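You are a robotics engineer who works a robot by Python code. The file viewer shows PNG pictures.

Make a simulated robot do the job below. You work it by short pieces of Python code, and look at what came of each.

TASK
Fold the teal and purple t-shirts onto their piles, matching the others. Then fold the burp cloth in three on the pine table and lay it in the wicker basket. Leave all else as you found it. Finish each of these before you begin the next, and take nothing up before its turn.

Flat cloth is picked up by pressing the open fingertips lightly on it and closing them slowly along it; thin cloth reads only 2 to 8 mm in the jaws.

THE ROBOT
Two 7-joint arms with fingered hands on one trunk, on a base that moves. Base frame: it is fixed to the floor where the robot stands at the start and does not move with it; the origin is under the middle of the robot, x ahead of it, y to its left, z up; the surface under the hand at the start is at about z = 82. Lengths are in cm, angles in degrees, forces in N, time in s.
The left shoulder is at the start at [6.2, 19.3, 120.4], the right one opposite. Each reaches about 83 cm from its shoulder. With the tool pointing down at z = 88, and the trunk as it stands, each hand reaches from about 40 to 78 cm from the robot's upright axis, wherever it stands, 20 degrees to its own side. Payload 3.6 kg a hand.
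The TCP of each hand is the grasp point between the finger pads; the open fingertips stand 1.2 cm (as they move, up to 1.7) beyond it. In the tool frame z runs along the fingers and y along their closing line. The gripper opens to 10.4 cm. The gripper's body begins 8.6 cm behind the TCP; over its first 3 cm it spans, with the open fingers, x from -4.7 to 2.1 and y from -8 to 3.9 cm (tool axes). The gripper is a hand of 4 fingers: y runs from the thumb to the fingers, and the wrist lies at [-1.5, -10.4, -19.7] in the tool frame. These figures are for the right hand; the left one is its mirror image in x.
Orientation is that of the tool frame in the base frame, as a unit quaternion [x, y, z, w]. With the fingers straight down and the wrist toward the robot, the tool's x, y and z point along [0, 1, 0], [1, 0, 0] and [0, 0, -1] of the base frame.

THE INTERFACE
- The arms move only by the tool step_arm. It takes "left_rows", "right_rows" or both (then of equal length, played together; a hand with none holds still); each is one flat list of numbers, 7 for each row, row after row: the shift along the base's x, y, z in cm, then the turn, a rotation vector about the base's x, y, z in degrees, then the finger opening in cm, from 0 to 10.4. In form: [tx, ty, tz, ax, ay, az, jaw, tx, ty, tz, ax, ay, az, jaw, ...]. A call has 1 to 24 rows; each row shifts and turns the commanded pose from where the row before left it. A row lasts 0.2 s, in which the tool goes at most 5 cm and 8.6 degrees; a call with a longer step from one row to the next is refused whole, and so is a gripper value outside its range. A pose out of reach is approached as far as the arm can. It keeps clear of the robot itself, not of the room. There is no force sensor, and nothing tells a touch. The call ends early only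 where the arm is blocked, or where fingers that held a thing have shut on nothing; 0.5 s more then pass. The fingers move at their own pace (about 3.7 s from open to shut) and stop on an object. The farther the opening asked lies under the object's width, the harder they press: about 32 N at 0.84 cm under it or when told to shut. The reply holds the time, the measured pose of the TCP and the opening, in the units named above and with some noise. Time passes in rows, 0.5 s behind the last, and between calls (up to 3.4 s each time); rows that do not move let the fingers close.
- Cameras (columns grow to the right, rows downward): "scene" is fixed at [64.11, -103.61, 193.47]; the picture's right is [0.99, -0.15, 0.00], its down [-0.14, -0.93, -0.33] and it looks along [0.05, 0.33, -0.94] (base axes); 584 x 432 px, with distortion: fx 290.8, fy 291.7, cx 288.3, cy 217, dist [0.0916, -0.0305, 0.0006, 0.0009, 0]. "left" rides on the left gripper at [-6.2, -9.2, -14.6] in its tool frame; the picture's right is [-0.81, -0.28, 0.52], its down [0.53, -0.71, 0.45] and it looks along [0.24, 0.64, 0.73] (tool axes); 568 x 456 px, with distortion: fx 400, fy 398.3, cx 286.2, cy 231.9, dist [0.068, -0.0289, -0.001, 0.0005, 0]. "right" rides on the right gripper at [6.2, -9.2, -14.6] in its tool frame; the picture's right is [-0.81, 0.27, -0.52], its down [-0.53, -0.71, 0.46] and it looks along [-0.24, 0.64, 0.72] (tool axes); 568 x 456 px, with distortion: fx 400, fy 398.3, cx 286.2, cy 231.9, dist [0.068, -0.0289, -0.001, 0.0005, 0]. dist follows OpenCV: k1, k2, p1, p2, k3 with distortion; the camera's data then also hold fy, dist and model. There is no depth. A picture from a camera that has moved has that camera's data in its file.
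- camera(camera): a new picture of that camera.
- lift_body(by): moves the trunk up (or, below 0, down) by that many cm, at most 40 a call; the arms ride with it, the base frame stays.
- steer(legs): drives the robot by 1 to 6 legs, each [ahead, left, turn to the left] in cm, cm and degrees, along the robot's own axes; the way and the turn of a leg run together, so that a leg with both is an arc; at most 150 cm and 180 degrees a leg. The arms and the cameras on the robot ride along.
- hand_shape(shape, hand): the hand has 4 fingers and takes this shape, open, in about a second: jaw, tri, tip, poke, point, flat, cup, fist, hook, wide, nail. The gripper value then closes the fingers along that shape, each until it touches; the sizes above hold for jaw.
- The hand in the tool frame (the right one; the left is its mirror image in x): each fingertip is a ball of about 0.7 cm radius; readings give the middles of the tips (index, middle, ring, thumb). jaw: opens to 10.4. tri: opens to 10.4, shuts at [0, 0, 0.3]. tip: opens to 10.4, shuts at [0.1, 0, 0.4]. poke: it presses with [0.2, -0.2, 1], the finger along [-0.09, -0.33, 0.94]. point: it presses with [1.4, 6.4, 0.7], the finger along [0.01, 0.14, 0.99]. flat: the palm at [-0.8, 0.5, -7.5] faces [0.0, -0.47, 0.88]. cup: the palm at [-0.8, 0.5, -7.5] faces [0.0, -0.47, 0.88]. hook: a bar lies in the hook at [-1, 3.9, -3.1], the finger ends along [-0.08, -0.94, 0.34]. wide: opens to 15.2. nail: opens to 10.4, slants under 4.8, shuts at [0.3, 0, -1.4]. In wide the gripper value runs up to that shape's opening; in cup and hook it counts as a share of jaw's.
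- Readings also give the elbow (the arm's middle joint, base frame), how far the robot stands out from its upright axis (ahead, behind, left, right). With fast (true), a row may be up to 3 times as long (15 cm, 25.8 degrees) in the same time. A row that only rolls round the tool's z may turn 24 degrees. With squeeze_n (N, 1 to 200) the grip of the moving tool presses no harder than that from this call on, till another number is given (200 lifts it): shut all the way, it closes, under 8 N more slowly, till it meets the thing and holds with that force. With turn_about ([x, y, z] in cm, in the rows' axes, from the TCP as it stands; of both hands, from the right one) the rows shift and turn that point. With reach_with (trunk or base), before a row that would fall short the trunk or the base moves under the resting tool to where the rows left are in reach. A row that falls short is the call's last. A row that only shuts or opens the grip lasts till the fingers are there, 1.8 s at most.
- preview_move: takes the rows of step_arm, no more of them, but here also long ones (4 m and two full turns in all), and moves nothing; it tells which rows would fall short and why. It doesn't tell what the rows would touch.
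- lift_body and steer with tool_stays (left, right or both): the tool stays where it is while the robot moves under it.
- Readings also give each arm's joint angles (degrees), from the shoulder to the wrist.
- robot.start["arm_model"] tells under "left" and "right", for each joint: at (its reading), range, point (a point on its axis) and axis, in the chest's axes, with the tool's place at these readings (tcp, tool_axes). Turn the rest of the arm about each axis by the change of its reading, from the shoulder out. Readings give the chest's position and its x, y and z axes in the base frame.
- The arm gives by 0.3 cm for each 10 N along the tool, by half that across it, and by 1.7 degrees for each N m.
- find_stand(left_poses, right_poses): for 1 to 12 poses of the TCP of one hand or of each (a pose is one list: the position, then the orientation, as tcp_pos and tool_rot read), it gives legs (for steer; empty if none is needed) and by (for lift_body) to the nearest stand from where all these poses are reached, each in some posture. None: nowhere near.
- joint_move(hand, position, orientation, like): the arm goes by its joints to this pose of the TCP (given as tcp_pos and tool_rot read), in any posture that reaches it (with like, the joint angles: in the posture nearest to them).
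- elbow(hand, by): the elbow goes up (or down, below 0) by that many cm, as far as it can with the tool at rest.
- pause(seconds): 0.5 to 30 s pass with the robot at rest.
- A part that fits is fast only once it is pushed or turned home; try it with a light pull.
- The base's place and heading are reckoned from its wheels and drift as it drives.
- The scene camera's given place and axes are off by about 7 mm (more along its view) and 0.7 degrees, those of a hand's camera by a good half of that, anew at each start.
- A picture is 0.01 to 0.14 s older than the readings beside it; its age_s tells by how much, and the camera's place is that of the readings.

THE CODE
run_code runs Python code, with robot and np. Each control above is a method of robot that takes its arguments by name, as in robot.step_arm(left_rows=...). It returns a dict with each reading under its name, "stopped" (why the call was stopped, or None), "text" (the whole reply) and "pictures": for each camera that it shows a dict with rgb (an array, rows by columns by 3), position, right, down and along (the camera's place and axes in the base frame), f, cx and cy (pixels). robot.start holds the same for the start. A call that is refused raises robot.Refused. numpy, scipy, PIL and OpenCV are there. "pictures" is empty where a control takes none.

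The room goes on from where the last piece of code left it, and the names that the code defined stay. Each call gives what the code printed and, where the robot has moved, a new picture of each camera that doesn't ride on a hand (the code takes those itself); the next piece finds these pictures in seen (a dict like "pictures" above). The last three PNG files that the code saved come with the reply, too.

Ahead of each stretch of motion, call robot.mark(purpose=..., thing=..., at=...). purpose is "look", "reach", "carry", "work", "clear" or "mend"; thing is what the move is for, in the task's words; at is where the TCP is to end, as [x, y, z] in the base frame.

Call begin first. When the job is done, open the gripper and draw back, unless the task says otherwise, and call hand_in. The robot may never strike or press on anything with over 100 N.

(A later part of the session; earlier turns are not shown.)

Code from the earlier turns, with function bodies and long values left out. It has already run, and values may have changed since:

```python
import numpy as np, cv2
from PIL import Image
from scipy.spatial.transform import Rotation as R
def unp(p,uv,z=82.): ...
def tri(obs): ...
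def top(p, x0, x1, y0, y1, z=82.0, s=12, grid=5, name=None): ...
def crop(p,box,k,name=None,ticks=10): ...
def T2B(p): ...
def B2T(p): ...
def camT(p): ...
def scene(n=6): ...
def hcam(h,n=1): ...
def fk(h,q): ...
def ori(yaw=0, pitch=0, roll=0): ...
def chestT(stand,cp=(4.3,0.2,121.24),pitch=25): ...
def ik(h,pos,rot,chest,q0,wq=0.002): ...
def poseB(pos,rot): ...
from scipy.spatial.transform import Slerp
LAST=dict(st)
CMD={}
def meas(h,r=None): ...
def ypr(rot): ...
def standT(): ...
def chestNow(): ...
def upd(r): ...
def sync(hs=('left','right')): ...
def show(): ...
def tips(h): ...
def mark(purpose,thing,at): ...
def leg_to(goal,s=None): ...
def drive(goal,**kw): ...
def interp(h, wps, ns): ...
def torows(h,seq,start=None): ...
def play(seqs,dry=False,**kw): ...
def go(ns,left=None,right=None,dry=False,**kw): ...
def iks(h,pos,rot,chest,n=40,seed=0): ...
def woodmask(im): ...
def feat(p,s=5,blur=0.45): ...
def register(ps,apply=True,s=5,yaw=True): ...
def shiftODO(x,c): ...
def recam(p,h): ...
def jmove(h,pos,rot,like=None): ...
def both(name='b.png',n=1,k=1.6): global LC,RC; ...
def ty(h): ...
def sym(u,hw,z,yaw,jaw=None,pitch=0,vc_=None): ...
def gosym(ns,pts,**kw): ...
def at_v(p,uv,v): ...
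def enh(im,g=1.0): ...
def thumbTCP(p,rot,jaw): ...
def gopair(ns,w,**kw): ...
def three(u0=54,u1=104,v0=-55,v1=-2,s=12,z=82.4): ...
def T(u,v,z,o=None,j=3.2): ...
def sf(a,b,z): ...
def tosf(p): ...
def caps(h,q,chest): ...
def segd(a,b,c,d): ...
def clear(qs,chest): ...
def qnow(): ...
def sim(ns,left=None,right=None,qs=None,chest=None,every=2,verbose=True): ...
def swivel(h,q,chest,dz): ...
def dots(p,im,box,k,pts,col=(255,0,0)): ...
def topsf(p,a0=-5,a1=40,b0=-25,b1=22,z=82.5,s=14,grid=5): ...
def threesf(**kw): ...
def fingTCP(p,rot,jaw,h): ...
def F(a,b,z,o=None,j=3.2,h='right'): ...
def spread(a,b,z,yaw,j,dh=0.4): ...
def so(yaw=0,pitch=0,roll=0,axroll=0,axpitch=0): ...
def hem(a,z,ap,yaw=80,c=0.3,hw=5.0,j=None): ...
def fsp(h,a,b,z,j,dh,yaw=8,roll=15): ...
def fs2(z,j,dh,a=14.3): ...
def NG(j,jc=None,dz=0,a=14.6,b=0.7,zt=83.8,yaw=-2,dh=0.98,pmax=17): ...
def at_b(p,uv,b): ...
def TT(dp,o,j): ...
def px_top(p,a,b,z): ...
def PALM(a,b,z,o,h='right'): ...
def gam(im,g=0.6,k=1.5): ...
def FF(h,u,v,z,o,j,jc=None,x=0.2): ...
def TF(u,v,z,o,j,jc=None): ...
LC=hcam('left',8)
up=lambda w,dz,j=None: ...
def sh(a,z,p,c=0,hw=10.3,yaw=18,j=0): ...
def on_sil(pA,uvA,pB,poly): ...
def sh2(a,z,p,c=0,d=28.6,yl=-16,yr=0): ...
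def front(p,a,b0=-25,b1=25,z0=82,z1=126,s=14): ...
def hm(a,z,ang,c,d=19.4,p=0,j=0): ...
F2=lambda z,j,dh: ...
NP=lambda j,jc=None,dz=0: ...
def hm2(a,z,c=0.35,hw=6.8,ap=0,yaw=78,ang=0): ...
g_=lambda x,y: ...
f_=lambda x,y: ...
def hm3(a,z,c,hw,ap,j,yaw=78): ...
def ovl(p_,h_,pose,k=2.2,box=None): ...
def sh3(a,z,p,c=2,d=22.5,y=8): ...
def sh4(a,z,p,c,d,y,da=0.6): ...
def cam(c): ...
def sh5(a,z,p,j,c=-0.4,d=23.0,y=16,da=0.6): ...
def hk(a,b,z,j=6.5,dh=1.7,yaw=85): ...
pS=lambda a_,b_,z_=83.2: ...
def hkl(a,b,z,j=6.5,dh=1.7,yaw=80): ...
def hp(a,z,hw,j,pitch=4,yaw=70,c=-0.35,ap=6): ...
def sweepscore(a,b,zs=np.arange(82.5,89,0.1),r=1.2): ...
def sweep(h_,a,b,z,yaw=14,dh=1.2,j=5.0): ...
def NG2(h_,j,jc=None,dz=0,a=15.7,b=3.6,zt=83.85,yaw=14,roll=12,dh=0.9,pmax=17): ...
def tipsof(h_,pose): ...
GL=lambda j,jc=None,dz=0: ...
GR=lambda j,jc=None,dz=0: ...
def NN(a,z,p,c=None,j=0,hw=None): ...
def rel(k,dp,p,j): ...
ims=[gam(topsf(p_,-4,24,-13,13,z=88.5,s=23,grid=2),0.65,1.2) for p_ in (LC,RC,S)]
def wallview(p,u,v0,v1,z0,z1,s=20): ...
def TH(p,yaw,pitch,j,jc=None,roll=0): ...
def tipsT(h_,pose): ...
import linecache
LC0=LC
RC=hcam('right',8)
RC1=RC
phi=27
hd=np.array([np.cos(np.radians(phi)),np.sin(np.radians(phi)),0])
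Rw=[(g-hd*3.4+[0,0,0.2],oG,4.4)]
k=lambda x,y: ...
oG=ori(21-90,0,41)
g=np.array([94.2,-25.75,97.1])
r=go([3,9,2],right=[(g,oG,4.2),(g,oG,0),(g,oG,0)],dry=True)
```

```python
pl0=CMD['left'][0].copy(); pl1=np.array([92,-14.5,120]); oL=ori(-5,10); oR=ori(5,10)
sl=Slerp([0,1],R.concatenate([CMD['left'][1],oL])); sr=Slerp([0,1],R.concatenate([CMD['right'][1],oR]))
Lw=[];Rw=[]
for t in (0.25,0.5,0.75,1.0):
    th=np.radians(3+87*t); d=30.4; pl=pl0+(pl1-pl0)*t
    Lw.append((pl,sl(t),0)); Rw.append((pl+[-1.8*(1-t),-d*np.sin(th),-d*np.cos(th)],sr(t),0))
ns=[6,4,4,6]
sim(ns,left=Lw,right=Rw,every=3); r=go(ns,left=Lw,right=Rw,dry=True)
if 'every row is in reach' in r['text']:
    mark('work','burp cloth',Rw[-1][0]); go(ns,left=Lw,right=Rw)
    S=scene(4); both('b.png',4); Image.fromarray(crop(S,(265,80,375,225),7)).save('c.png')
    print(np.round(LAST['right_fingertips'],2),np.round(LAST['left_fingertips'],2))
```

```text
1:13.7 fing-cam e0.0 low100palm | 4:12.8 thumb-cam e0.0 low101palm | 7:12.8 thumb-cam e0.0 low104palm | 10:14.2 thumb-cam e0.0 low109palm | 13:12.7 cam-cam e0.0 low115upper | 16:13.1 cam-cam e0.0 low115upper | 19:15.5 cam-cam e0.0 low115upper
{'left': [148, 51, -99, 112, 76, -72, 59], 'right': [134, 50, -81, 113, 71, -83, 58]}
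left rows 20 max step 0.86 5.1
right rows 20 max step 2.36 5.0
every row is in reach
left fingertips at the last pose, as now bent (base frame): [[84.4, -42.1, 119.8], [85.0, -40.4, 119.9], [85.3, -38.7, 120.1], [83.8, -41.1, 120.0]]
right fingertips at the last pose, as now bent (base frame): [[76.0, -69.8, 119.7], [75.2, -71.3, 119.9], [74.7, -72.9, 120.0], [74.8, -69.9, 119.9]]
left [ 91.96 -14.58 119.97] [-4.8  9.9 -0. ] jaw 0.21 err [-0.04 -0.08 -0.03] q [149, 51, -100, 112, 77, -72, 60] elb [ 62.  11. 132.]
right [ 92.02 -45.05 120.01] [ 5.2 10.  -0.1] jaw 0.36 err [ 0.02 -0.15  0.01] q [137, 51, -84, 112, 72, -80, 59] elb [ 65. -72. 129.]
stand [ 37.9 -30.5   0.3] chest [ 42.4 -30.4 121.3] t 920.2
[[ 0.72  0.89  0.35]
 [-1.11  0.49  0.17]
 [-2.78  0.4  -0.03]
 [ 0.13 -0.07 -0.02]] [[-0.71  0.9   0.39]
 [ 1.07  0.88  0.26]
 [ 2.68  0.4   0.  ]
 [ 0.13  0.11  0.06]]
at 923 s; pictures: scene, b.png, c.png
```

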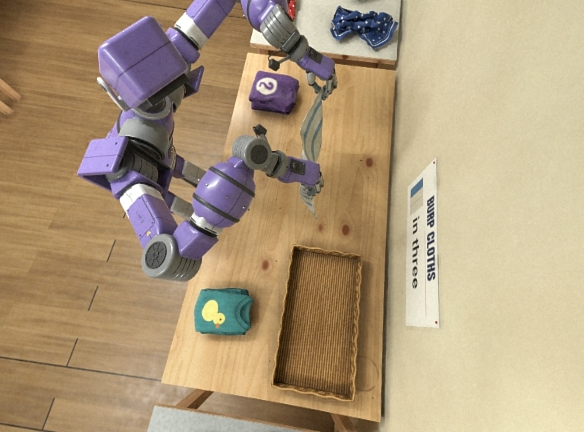

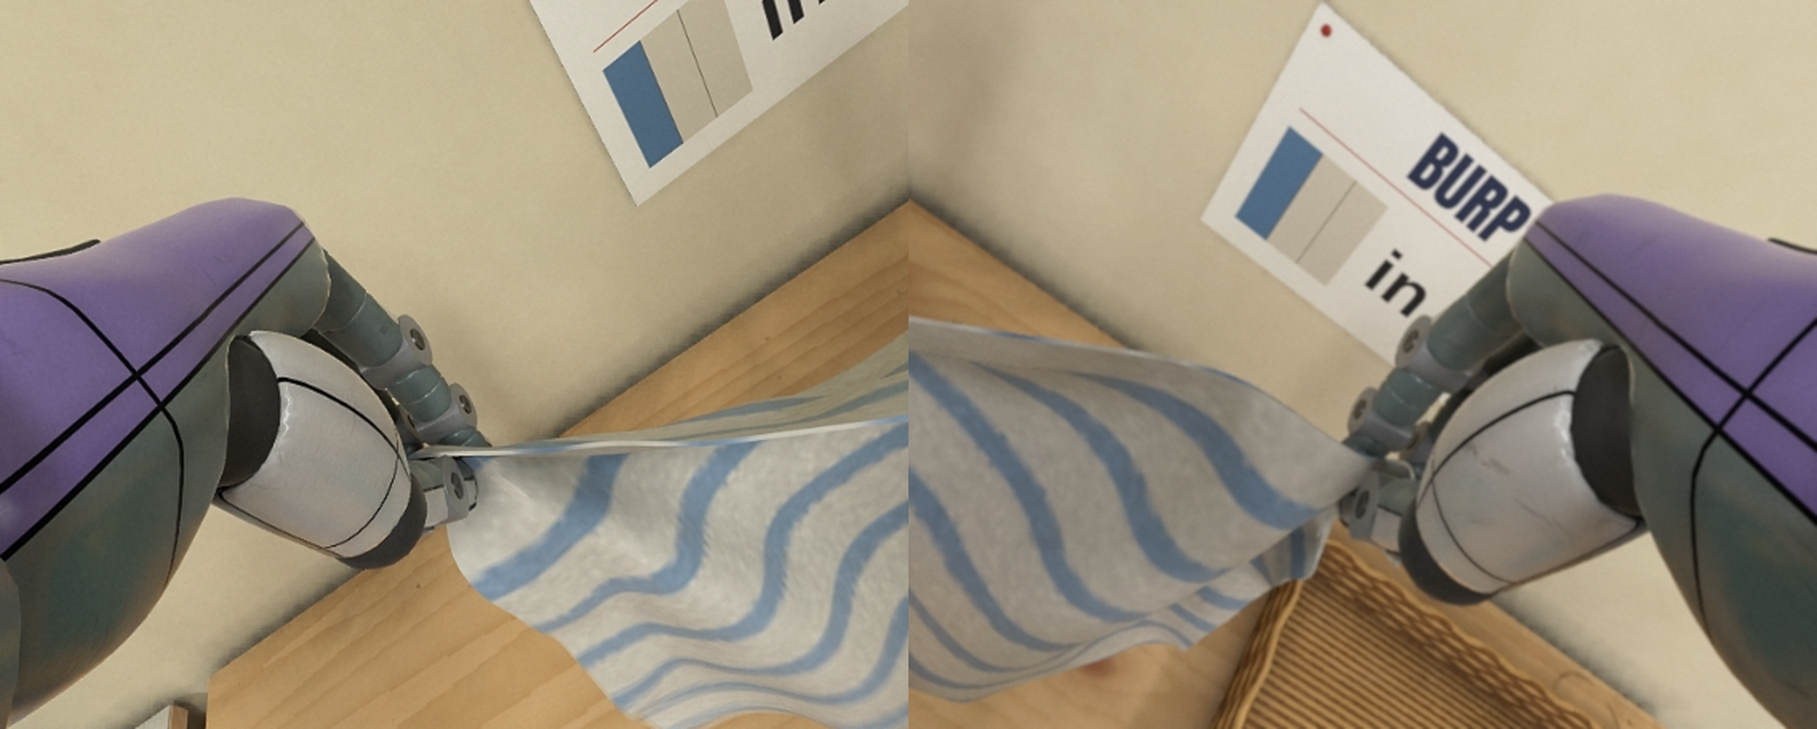

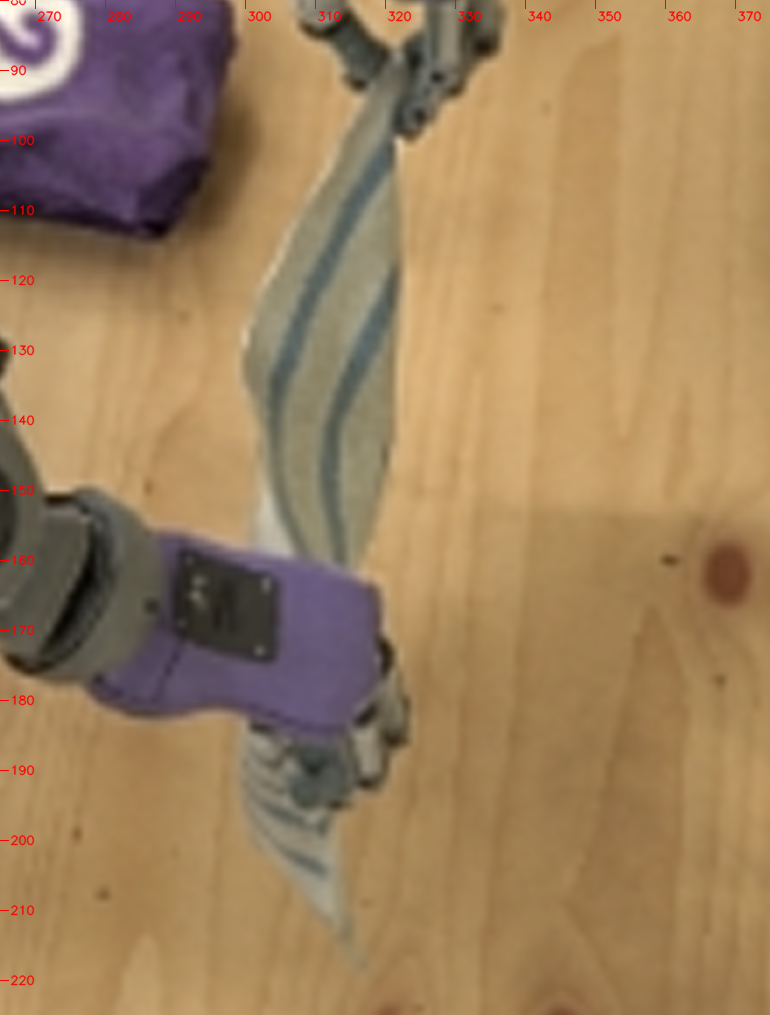

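```python
print('FR',tri([(RC,(174,406)),(S,(317,218))]))
a=crop(dict(LC,rgb=gam(LC['rgb'],0.8,1.0)),(250,180,568,456),2.8)
b=crop(dict(RC,rgb=gam(RC['rgb'],0.8,1.0)),(0,180,340,456),2.8)
Image.fromarray(np.hstack([a,b])).save('a.png')
Image.fromarray(np.hstack([front(LC,31.5,-22,22,82,124,16),front(RC,31.5,-22,22,82,124,16)])).save('c.png')
```

```text
FR (array([ 96.77599036, -46.77305944,  97.63499268]), [array([ 0. , -6.3]), array([-1.3,  0.7])])
at 923 s; pictures: a.png, c.png
```

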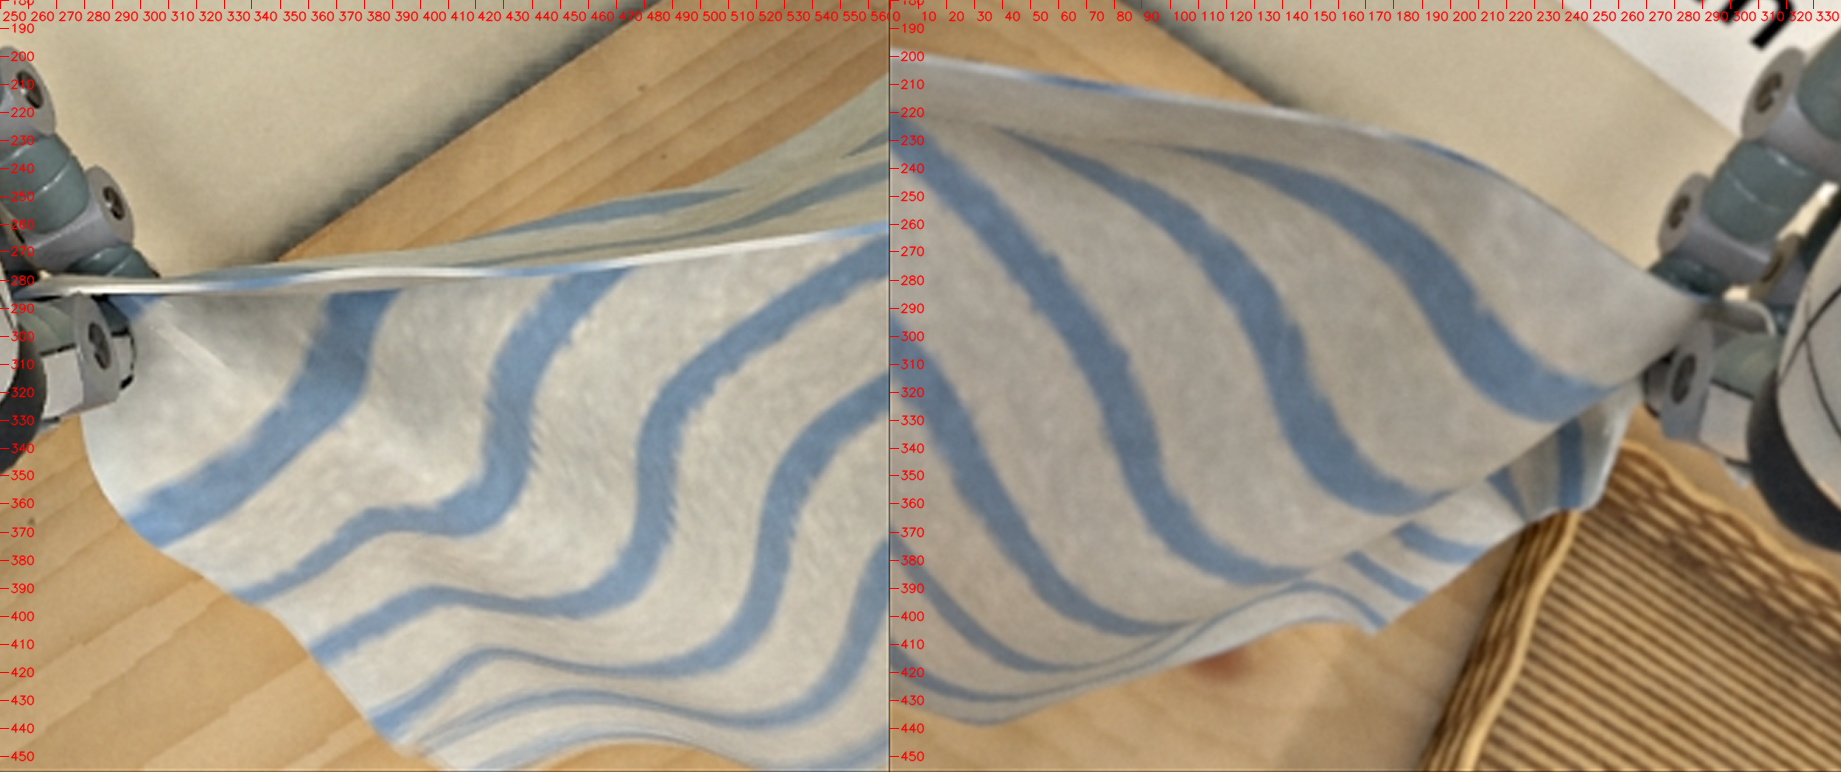

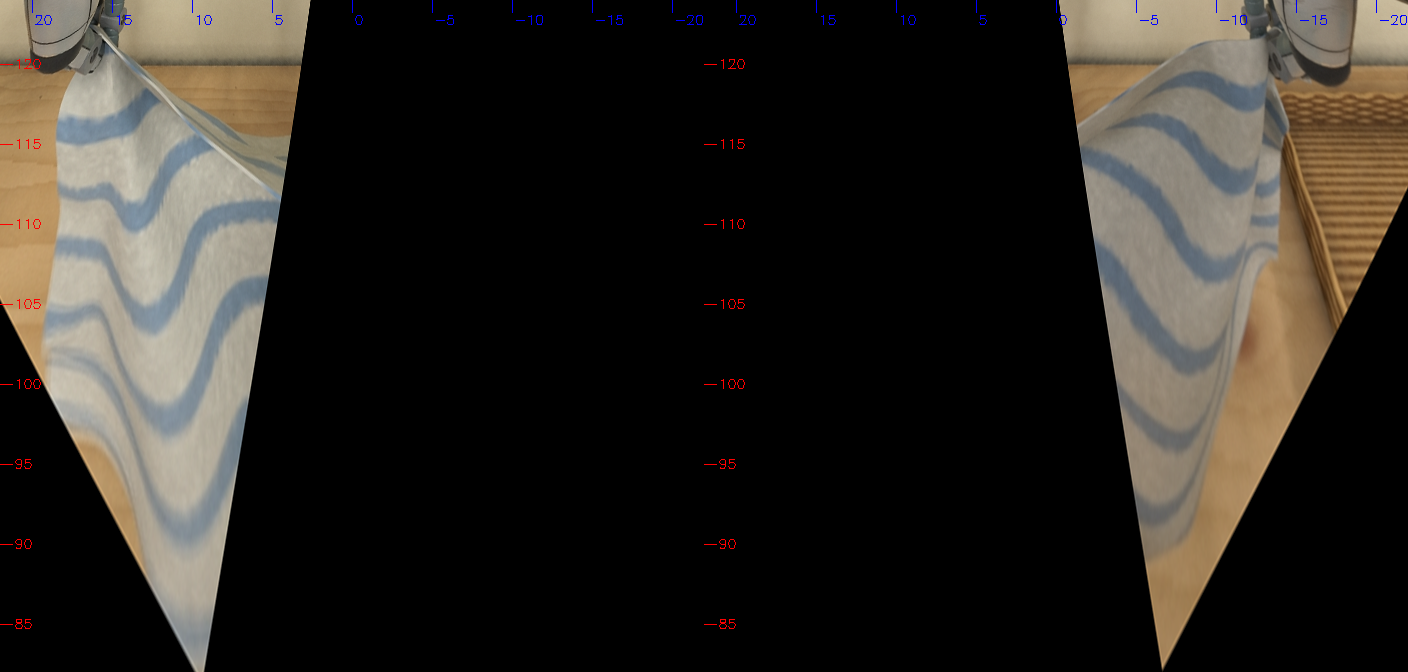

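```python
LC=hcam('left',8); RC=hcam('right',8)
print(tri([(LC,(603/1.6,70/1.6)),(RC,((1290-909)/1.6,127/1.6))]))
print(tri([(LC,(649/1.6,168/1.6)),(RC,((1235-909)/1.6,217/1.6))]))
print(tri([(LC,(753/1.6,91/1.6)),(RC,((1326-909)/1.6,285/1.6))]))
ims=[wallview(p_,127,-25,-75,88,120,18) for p_ in (LC,RC,S,LC0)]
Image.fromarray(np.vstack([np.hstack(ims[:2]),np.hstack(ims[2:])])).save('a.png')
```

```text
(array([127.33549633, -32.70876641, 110.66958405]), [array([0.1, 0.2]), array([ 0.1, -0.2])])
(array([127.37658465, -32.64256444, 101.19511022]), [array([0.4, 0.5]), array([ 0.4, -0.5])])
(array([127.40931388, -42.17264142, 101.16846033]), [array([-0.1, -0.2]), array([-0.1,  0.1])])
Traceback (most recent call last):
  File "code323", line 5, in <module>
    ims=[wallview(p_,127,-25,-75,88,120,18) for p_ in (LC,RC,S,LC0)]
         ~~~~~~~~^^^^^^^^^^^^^^^^^^^^^^^^^^
  File "code292", line 5, in wallview
    uv=proj(p,X).astype('f4').reshape(Zz.shape+(2,)); return cv2.remap(p['rgb'],uv[...,0],uv[...,1],cv2.INTER_CUBIC)
                                                             ~~~~~~~~~^^^^^^^^^^^^^^^^^^^^^^^^^^^^^^^^^^^^^^^^^^^^^^
cv2.error: OpenCV(4.12.0) /io/opencv/modules/imgproc/src/imgwarp.cpp:1703: error: (-215:Assertion failed) !_map1.empty() in function 'remap'
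at 923 s; pictures: none, as the robot has not moved
```

```python
ims=[wallview(p_,127.35,-80,-25,94,122,16) for p_ in (LC,RC,S,LC0)]
Image.fromarray(np.vstack([np.hstack(ims[:2]),np.hstack(ims[2:])])).save('a.png')
```

```text
at 923 s; pictures: a.png
```

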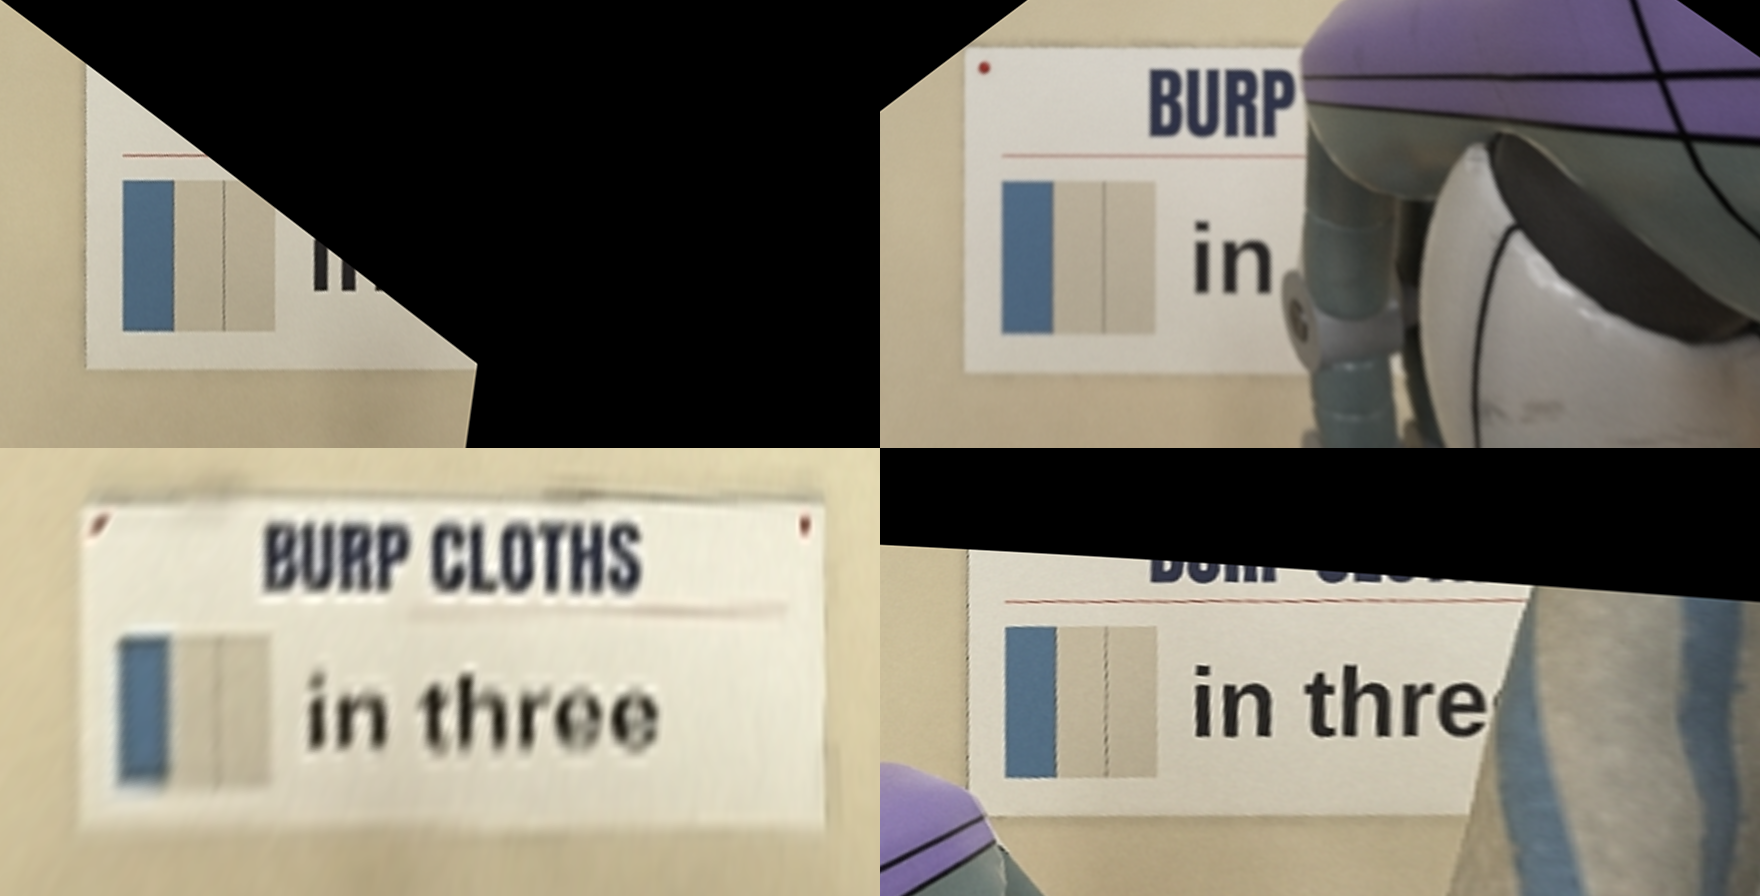

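```python
def chestAt(st,dz=0):
    s0=standT(); cp,cR=chestNow(); Rz=R.from_euler('z',st[2]-s0[2],degrees=True)
    return (np.r_[st[0],st[1],dz]+Rz.apply(cp-np.r_[s0[0],s0[1],0]),Rz*cR)
q0=qnow(); res=[]
for hd_ in (35,45,55,65):
  for su in (34,39):
    for sv in (-50,-58,-66,-74):
        ch=chestAt((su,sv,hd_)); tot=0; info=[]; qs=dict(q0); cm=99
        for (v,z) in [(-12,108),(-25,95),(-39,84.5)]:
            qs['left'],el,_=ik('left',(66.5,v,z),ori(62,10),ch,qs['left'])
            qs['right'],er,_=ik('right',(97.5,v,z),ori(78,12),ch,qs['right'])
            tot+=el+er; info.append((round(el,1),round(er,1))); cm=min(cm,clear(qs,ch)[0])
        res.append((round(tot,1),(su,sv,hd_),info,round(cm,1)))
for x in sorted(res)[:12]: print(x)
print(LAST.keys())
```

```text
(np.float64(0.0), (34, -66, 65), [(np.float64(0.0), np.float64(0.0)), (np.float64(0.0), np.float64(0.0)), (np.float64(0.0), np.float64(0.0))], np.float64(15.7))
(np.float64(0.0), (34, -58, 45), [(np.float64(0.0), np.float64(0.0)), (np.float64(0.0), np.float64(0.0)), (np.float64(0.0), np.float64(0.0))], np.float64(13.5))
(np.float64(0.0), (34, -58, 55), [(np.float64(0.0), np.float64(0.0)), (np.float64(0.0), np.float64(0.0)), (np.float64(0.0), np.float64(0.0))], np.float64(13.1))
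(np.float64(0.0), (34, -58, 65), [(np.float64(0.0), np.float64(0.0)), (np.float64(0.0), np.float64(0.0)), (np.float64(0.0), np.float64(0.0))], np.float64(11.4))
(np.float64(0.0), (34, -50, 35), [(np.float64(0.0), np.float64(0.0)), (np.float64(0.0), np.float64(0.0)), (np.float64(0.0), np.float64(0.0))], np.float64(11.3))
(np.float64(0.0), (34, -50, 45), [(np.float64(0.0), np.float64(0.0)), (np.float64(0.0), np.float64(0.0)), (np.float64(0.0), np.float64(0.0))], np.float64(10.5))
(np.float64(0.0), (34, -50, 65), [(np.float64(0.0), np.float64(0.0)), (np.float64(0.0), np.float64(0.0)), (np.float64(0.0), np.float64(0.0))], np.float64(8.1))
(np.float64(0.0), (39, -66, 55), [(np.float64(0.0), np.float64(0.0)), (np.float64(0.0), np.float64(0.0)), (np.float64(0.0), np.float64(0.0))], np.float64(17.7))
(np.float64(0.0), (39, -66, 65), [(np.float64(0.0), np.float64(0.0)), (np.float64(0.0), np.float64(0.0)), (np.float64(0.0), np.float64(0.0))], np.float64(15.7))
(np.float64(0.0), (39, -58, 35), [(np.float64(0.0), np.float64(0.0)), (np.float64(0.0), np.float64(0.0)), (np.float64(0.0), np.float64(0.0))], np.float64(15.4))
(np.float64(0.0), (39, -58, 45), [(np.float64(0.0), np.float64(0.0)), (np.float64(0.0), np.float64(0.0)), (np.float64(0.0), np.float64(0.0))], np.float64(14.9))
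(np.float64(0.0), (39, -58, 55), [(np.float64(0.0), np.float64(0.0)), (np.float64(0.0), np.float64(0.0)), (np.float64(0.0), np.float64(0.0))], np.float64(12.7))
dict_keys(['stopped', 'text', 'clock', 'left_tcp_pos', 'left_tool_rot', 'left_grip_width', 'left_shape', 'left_fingertips', 'left_joint angles', 'left_elbow', 'right_tcp_pos', 'right_tool_rot', 'right_grip_width', 'right_shape', 'right_fingertips', 'right_joint angles', 'right_elbow', 'trunk travel left (down, up)', 'robot x, y, heading', 'stands out', 'chest position', 'chest axes', 'pictures', 'arm_model', "left joints allow a turn about the tool's z of", "right joints allow a turn about the tool's z of", 'left hand out of reach, approached as far as the arm can', 'stopped in row 6 (right hand)', 'right hand out of reach, approached as far as the arm can', 'stopped in row 5 (left hand)', 'stopped in row 8 (right hand)'])
at 923 s; pictures: none, as the robot has not moved
```

```python
print(LAST['stands out'],LAST['trunk travel left (down, up)'])
st=(34,-54,40); ch=chestAt(st); s0=standT(); Rz=R.from_euler('z',st[2]-s0[2],degrees=True)
save={h:list(CMD[h]) for h in CMD}
for h in ('left','right'):
    CMD[h]=[np.r_[st[0],st[1],0]+Rz.apply(CMD[h][0]-np.r_[s0[0],s0[1],0]),Rz*CMD[h][1],0]; print(h,CMD[h][0].round(1))
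def layY(v,z,p,uL=66.5,d=31.0): return (np.array([uL,v,z]),ori(64,p),0),(np.array([uL+d,v,z]),ori(82,p),0)
def arc(pl,ang,z,p,d=30.8): 
    a_=np.radians(ang); return (np.r_[pl,z],ori(ang*0.76-4,p),0),(np.r_[pl[0]+d*np.sin(a_),pl[1]-d*np.cos(a_),z],ori(ang*0.87+4,p),0)
W=[arc((66.2,-7.7),57,117,10),arc((66.4,-8),74,114,10),layY(-9,110,10),layY(-15,104.5,12),layY(-28,93,15),layY(-37,86.8,18),layY(-41,84.4,20)]
ns=[4,3,4,3,6,4,3]
sim(ns,left=[x[0] for x in W],right=[x[1] for x in W],chest=ch,every=3)
CMD.update(save)
```

```text
[59.0, 26.0, 48.0, 48.0] [-43.6, 10.0]
left [ 65.4  -7.1 120. ]
right [ 84.8 -30.5 120. ]
2:16.8 cam-cam e0.0 low115upper | 5:17.4 cam-cam e0.0 low115upper | 8:16.4 cam-fore e0.0 low115upper | 11:11.3 cam-fore e0.8 low113palm | 14:8.8 cam-upper e2.5 low108palm | 17:8.5 cam-upper e4.8 low101palm | 20:8.5 cam-upper e6.2 low95palm | 23:8.0 fore2-upper e6.7 low89palm | 26:8.3 fore2-upper e6.4 low86palm
{'left': [103, -23, -124, 102, 50, -115, 156], 'right': [87, 30, -46, 2, 123, -78, -100]}
at 923 s; pictures: none, as the robot has not moved
```

```python
def trial(st,yl,yr,v0=-11,verbose=False,uL=66.5):
    ch=chestAt(st); s0=standT(); Rz=R.from_euler('z',st[2]-s0[2],degrees=True)
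    save={h:list(CMD[h]) for h in CMD}
    for h in ('left','right'):
        CMD[h]=[np.r_[st[0],st[1],0]+Rz.apply(CMD[h][0]-np.r_[s0[0],s0[1],0]),Rz*CMD[h][1],0]
    W,ns=pathY(yl,yr,v0,uL)
    qs,out=sim(ns,left=[x[0] for x in W],right=[x[1] for x in W],chest=ch,every=3,verbose=verbose)
    CMD.update(save); return qs,out
def pathY(yl,yr,v0,uL=66.5,d=31.0):
    lay=lambda v,z,p:((np.array([uL,v,z]),ori(yl,p),0),(np.array([uL+d,v,z]),ori(yr,p),0))
    pl,pr=CMD['left'][0],CMD['right'][0]; a0=np.arctan2(pr[0]-pl[0],pl[1]-pr[1]); e=lay(v0,110,10)
    m=(pl+e[0][0])/2; a_=(a0+np.pi/2)/2
    mid=((m,Slerp([0,1],R.concatenate([CMD['left'][1],e[0][1]]))(0.5),0),(m+[30.8*np.sin(a_),-30.8*np.cos(a_),0],Slerp([0,1],R.concatenate([CMD['right'][1],e[1][1]]))(0.5),0))
    return [mid,e,lay(v0-6,104.5,12),lay(v0-18,93,15),lay(v0-26,86.8,18),lay(v0-30,84.4,20)],[5,5,3,6,4,3]
for st in [(36,-54,45),(36,-58,50),(37,-62,55),(35,-58,58)]:
    for yl,yr in [(50,78),(62,78)]:
        qs,out=trial(st,yl,yr)
        print(st,yl,yr,'clr',min(x[1] for x in out),'err',[x[4] for x in out],{h:np.round(q).astype(int).tolist() for h,q in qs.items()})
```

```text
(36, -54, 45) 50 78 clr 13.4 err [np.float64(0.0), np.float64(0.0), np.float64(0.0), np.float64(0.0), np.float64(0.0), np.float64(0.0), np.float64(0.0), np.float64(0.0), np.float64(0.0)] {'left': [102, -23, -128, 111, 36, -115, 148], 'right': [56, 73, -57, 89, 131, -19, -65]}
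(36, -54, 45) 62 78 clr 12.3 err [np.float64(0.0), np.float64(0.0), np.float64(0.0), np.float64(0.0), np.float64(0.0), np.float64(0.0), np.float64(0.0), np.float64(0.0), np.float64(1.4)] {'left': [102, -23, -124, 106, 44, -115, 153], 'right': [56, 73, -57, 89, 131, -19, -65]}
(36, -58, 50) 50 78 clr 14.7 err [np.float64(0.0), np.float64(0.0), np.float64(0.0), np.float64(0.0), np.float64(0.0), np.float64(0.0), np.float64(0.0), np.float64(0.0), np.float64(0.0)] {'left': [98, -15, -125, 113, 24, -113, 137], 'right': [54, 75, -56, 90, 129, -15, -61]}
(36, -58, 50) 62 78 clr 13.5 err [np.float64(0.0), np.float64(0.0), np.float64(0.0), np.float64(0.0), np.float64(0.0), np.float64(0.0), np.float64(0.0), np.float64(0.0), np.float64(0.0)] {'left': [102, -23, -126, 105, 40, -115, 149], 'right': [54, 75, -56, 90, 129, -15, -61]}
(37, -62, 55) 50 78 clr 16.0 err [np.float64(0.0), np.float64(0.0), np.float64(0.0), np.float64(0.0), np.float64(0.0), np.float64(0.0), np.float64(0.0), np.float64(0.0), np.float64(0.0)] {'left': [98, -10, -124, 115, 18, -109, 130], 'right': [52, 77, -55, 93, 123, -9, -52]}
(37, -62, 55) 62 78 clr 14.7 err [np.float64(0.0), np.float64(0.0), np.float64(0.0), np.float64(0.0), np.float64(0.0), np.float64(0.0), np.float64(0.0), np.float64(0.0), np.float64(0.0)] {'left': [101, -18, -125, 108, 32, -113, 142], 'right': [52, 77, -55, 93, 123, -9, -52]}
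(35, -58, 58) 50 78 clr 13.2 err [np.float64(0.0), np.float64(0.0), np.float64(0.0), np.float64(0.0), np.float64(0.0), np.float64(0.0), np.float64(0.0), np.float64(0.0), np.float64(0.0)] {'left': [100, -23, -126, 107, 25, -107, 133], 'right': [16, 83, -24, 91, 164, -13, -91]}
(35, -58, 58) 62 78 clr 12.1 err [np.float64(0.0), np.float64(0.0), np.float64(0.0), np.float64(0.0), np.float64(0.0), np.float64(0.0), np.float64(0.0), np.float64(0.0), np.float64(0.4)] {'left': [92, -23, -121, 100, 25, -115, 133], 'right': [16, 83, -24, 91, 164, -13, -91]}
at 923 s; pictures: none, as the robot has not moved
```

```python
import re
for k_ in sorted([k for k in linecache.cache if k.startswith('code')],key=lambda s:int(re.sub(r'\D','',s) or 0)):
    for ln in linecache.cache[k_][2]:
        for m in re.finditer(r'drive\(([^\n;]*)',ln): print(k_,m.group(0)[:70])
S=scene(4); Image.fromarray(crop(S,(40,0,300,300),3.5,ticks=20)).save('c.png')
```

```text
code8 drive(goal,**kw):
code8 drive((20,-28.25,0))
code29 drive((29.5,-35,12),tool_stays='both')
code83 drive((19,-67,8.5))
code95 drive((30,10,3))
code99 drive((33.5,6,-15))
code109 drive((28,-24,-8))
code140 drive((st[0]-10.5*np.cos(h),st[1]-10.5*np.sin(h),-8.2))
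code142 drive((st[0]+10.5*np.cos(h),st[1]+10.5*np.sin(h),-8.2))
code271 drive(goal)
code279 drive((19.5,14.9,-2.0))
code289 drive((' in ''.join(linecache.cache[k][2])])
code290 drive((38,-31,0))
at 923 s; pictures: c.png
```

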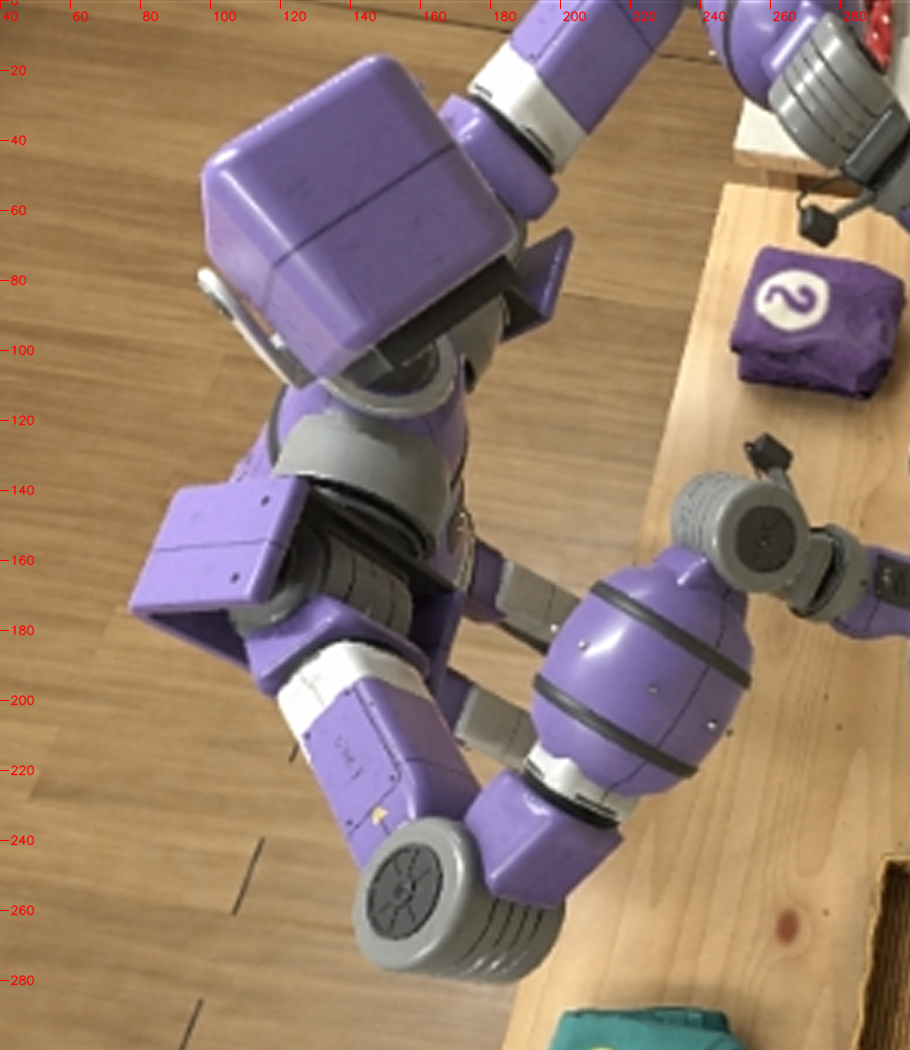

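```python
st=(29.5,-57,49)
qs,out=trial(st,55,78,uL=60.,verbose=True)
print(leg_to(st))
if max(x[4] for x in out)<0.2:
    mark('carry','burp cloth',(91,-41,84.4)); r=drive(st); print(r['stopped'])
    both('b.png',3); x=register([LC,RC],apply=False); S=scene(3)
```

```text
1:16.4 cam-cam e0.0 low115upper | 4:17.6 cam-cam e0.0 low115upper | 7:18.6 cam-cam e0.0 low115upper | 10:19.5 cam-cam e0.0 low114palm | 13:19.6 cam-cam e0.0 low108palm | 16:19.3 cam-upper e0.0 low102palm | 19:15.6 fore2-upper e0.0 low96palm | 22:13.9 fore2-upper e0.0 low91palm | 25:13.8 fore2-upper e0.0 low89palm
{'left': [100, -20, -126, 109, 33, -115, 144], 'right': [54, 75, -56, 90, 131, -16, -63]}
[-19.24, -21.22, 48.68]
left [ 53.37  -5.44 119.98] [43.6  9.9 -0.1] jaw 0.18 err [0. 0. 0.] q [149, 51, -100, 112, 77, -72, 60] elb [ 14. -10. 132.]
right [ 76.21 -25.62 119.96] [53.5 10.  -0.1] jaw 0.36 err [0. 0. 0.] q [137, 51, -84, 112, 72, -80, 59] elb [ 78. -64. 129.]
stand [ 29.5 -56.3  48.8] chest [ 32.3 -53.  121.3] t 926.2
None
reg [-0.81  0.56  0.69] ncc 0.36 n 41451 c [104.  15.]
at 928 s; pictures: scene, b.png
```

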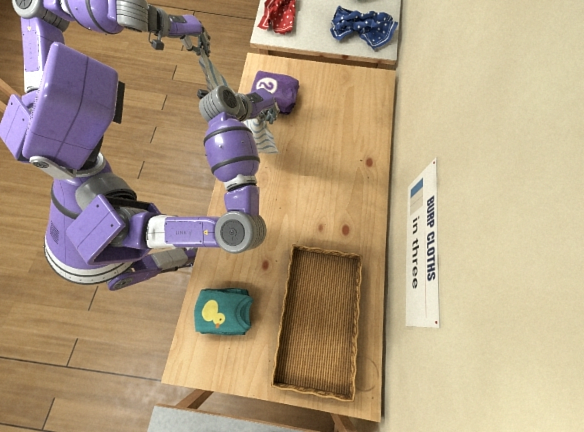

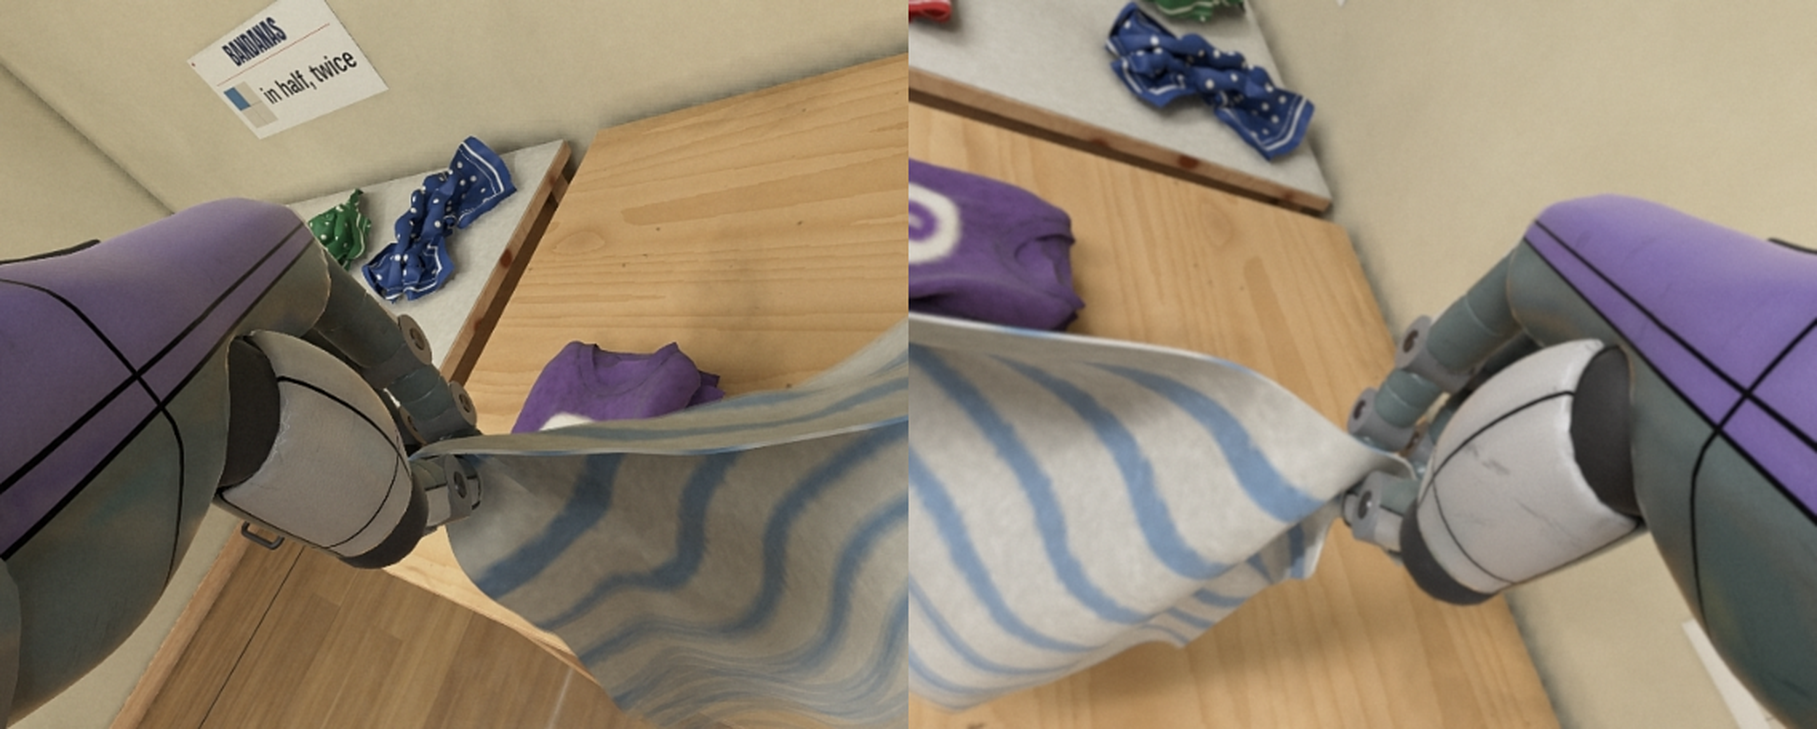

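```python
CMD['left'][2]=0; CMD['right'][2]=0
W,ns=pathY(55,78,-11,60.5)
sim(ns,left=[x[0] for x in W],right=[x[1] for x in W],every=3); r=gopair(ns,W,dry=True)
if 'every row is in reach' in r['text']:
    mark('carry','burp cloth',W[-1][1][0]); gopair(ns,W)
    S=scene(4); both('b.png',3); Image.fromarray(top(S,50,110,-60,5,z=82.5,s=14)).save('c.png')
```

```text
1:16.4 cam-cam e0.0 low115upper | 4:17.6 cam-cam e0.0 low115upper | 7:18.6 cam-cam e0.0 low115upper | 10:19.2 cam-fore e0.0 low114palm | 13:19.6 cam-cam e0.0 low108palm | 16:18.9 cam-upper e0.0 low102palm | 19:15.3 fore2-upper e0.0 low96palm | 22:13.7 fore2-upper e0.0 low91palm | 25:13.6 fore2-upper e0.0 low89palm
{'left': [100, -21, -125, 108, 33, -115, 144], 'right': [54, 75, -55, 88, 133, -17, -65]}
left rows 26 max step 2.98 1.1
right rows 26 max step 3.13 2.5
every row is in reach
left fingertips at the last pose, as now bent (base frame): [[47.3, -56.9, 84.4], [46.0, -55.5, 84.4], [44.6, -54.6, 84.6], [46.1, -56.9, 84.5]]
right fingertips at the last pose, as now bent (base frame): [[75.5, -64.9, 84.4], [76.8, -66.2, 84.4], [78.2, -67.1, 84.6], [75.6, -66.1, 84.4]]
left [ 60.58 -41.04  84.52] [55.3 20.1 -0. ] jaw 0.1 err [ 0.08 -0.04  0.12] q [100, -21, -125, 108, 33, -115, 143] elb [ 47. -28. 111.]
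right [ 91.47 -40.97  84.42] [77.8 19.8  0.2] jaw 0.23 err [-0.03  0.03  0.02] q [59, 75, -61, 89, 137, -16, -68] elb [ 75. -79. 113.]
stand [ 29.5 -56.3  48.8] chest [ 32.3 -53.  121.3] t 936.0
at 936 s; pictures: scene, b.png, c.png
```

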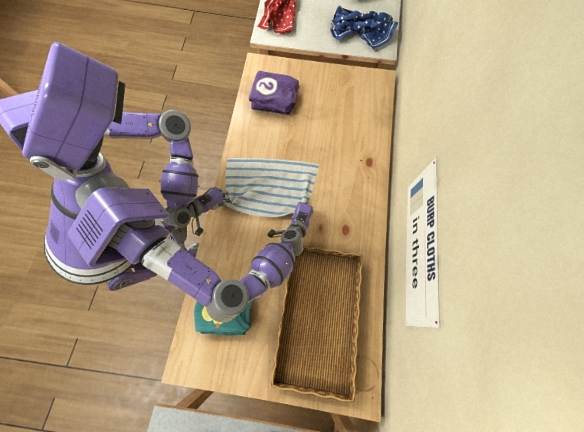

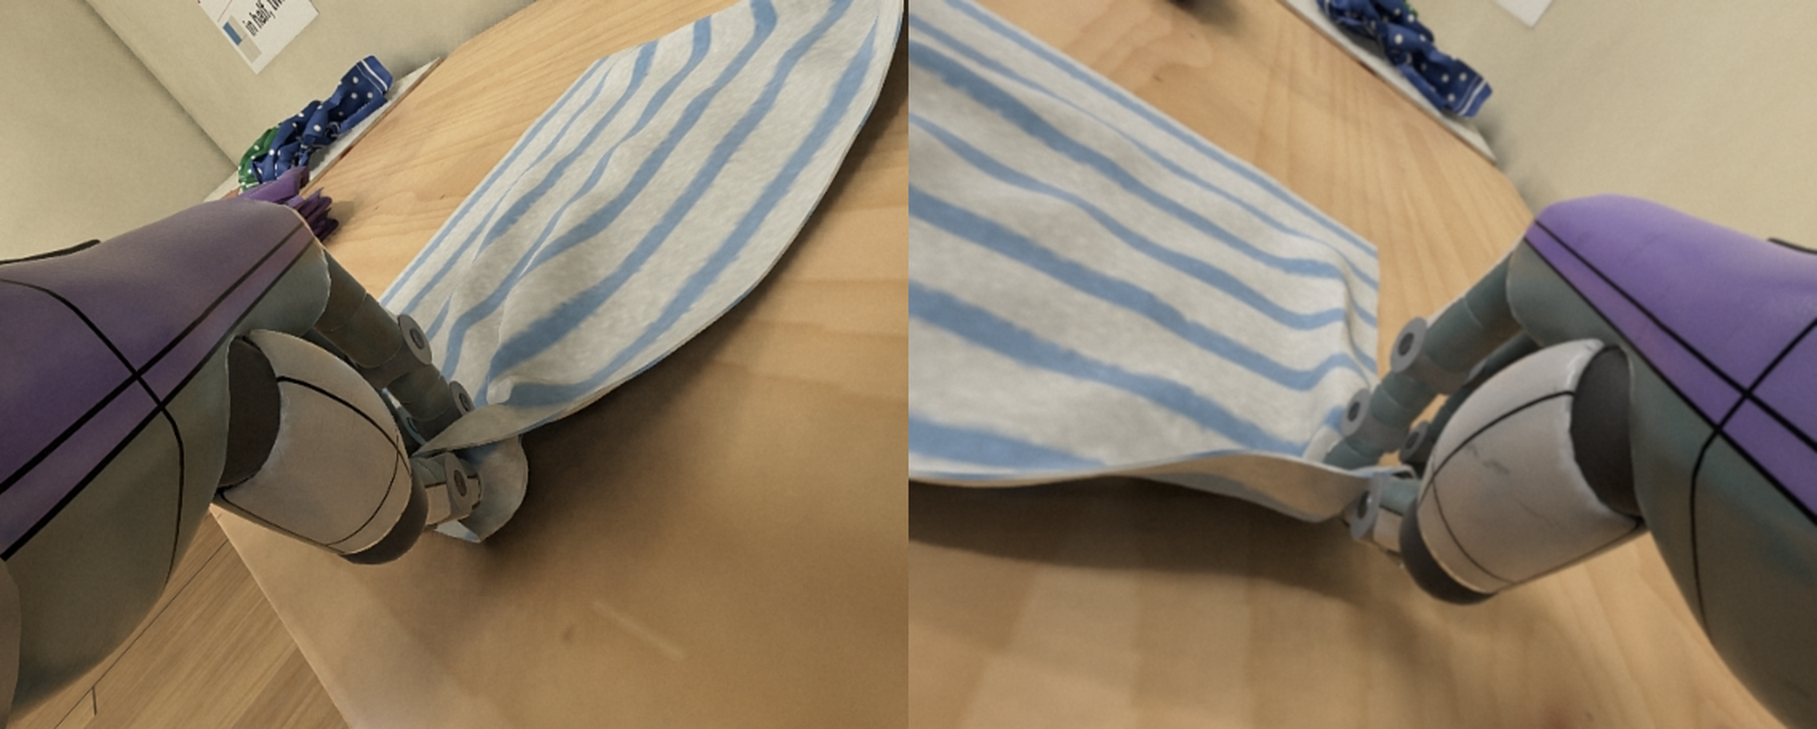

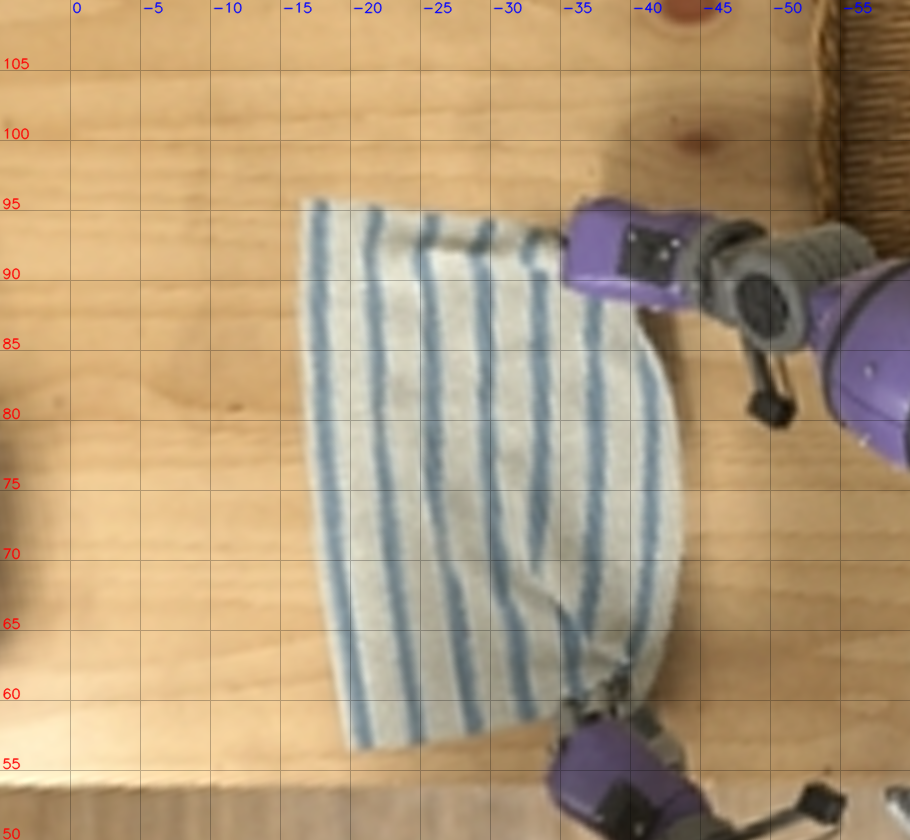

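```python
W=[((np.array([59.0,-41.8,84.0]),ori(49,20),0),(np.array([93.2,-41.3,84.0]),ori(80,22),0))]
r=gopair([4],W,dry=True)
if 'every row is in reach' in r['text']:
    mark('work','burp cloth',W[-1][1][0]); gopair([4],W)
    S=scene(4); both('b.png',3); Image.fromarray(top(S,50,110,-60,5,z=82.5,s=14)).save('c.png')
```

```text
left rows 4 max step 0.44 1.5
right rows 4 max step 0.44 0.7
every row is in reach
left fingertips at the last pose, as now bent (base frame): [[45.6, -57.3, 84.0], [44.5, -55.8, 84.1], [43.2, -54.8, 84.2], [44.4, -57.2, 84.1]]
right fingertips at the last pose, as now bent (base frame): [[76.7, -65.7, 84.0], [78.4, -66.8, 84.1], [79.7, -67.9, 84.2], [77.1, -66.9, 84.1]]
left [ 59.06 -41.84  84.1 ] [49.1 20.1 -0. ] jaw 0.1 err [ 0.06 -0.04  0.1 ] q [98, -20, -127, 113, 28, -115, 142] elb [ 46. -27. 111.]
right [ 93.15 -41.37  84.09] [79.9 22.  -0.1] jaw 0.23 err [-0.05 -0.07  0.09] q [53, 72, -52, 82, 144, -23, -79] elb [ 74. -78. 111.]
stand [ 29.5 -56.3  48.8] chest [ 32.3 -53.  121.4] t 937.4
at 937 s; pictures: scene, b.png, c.png
```

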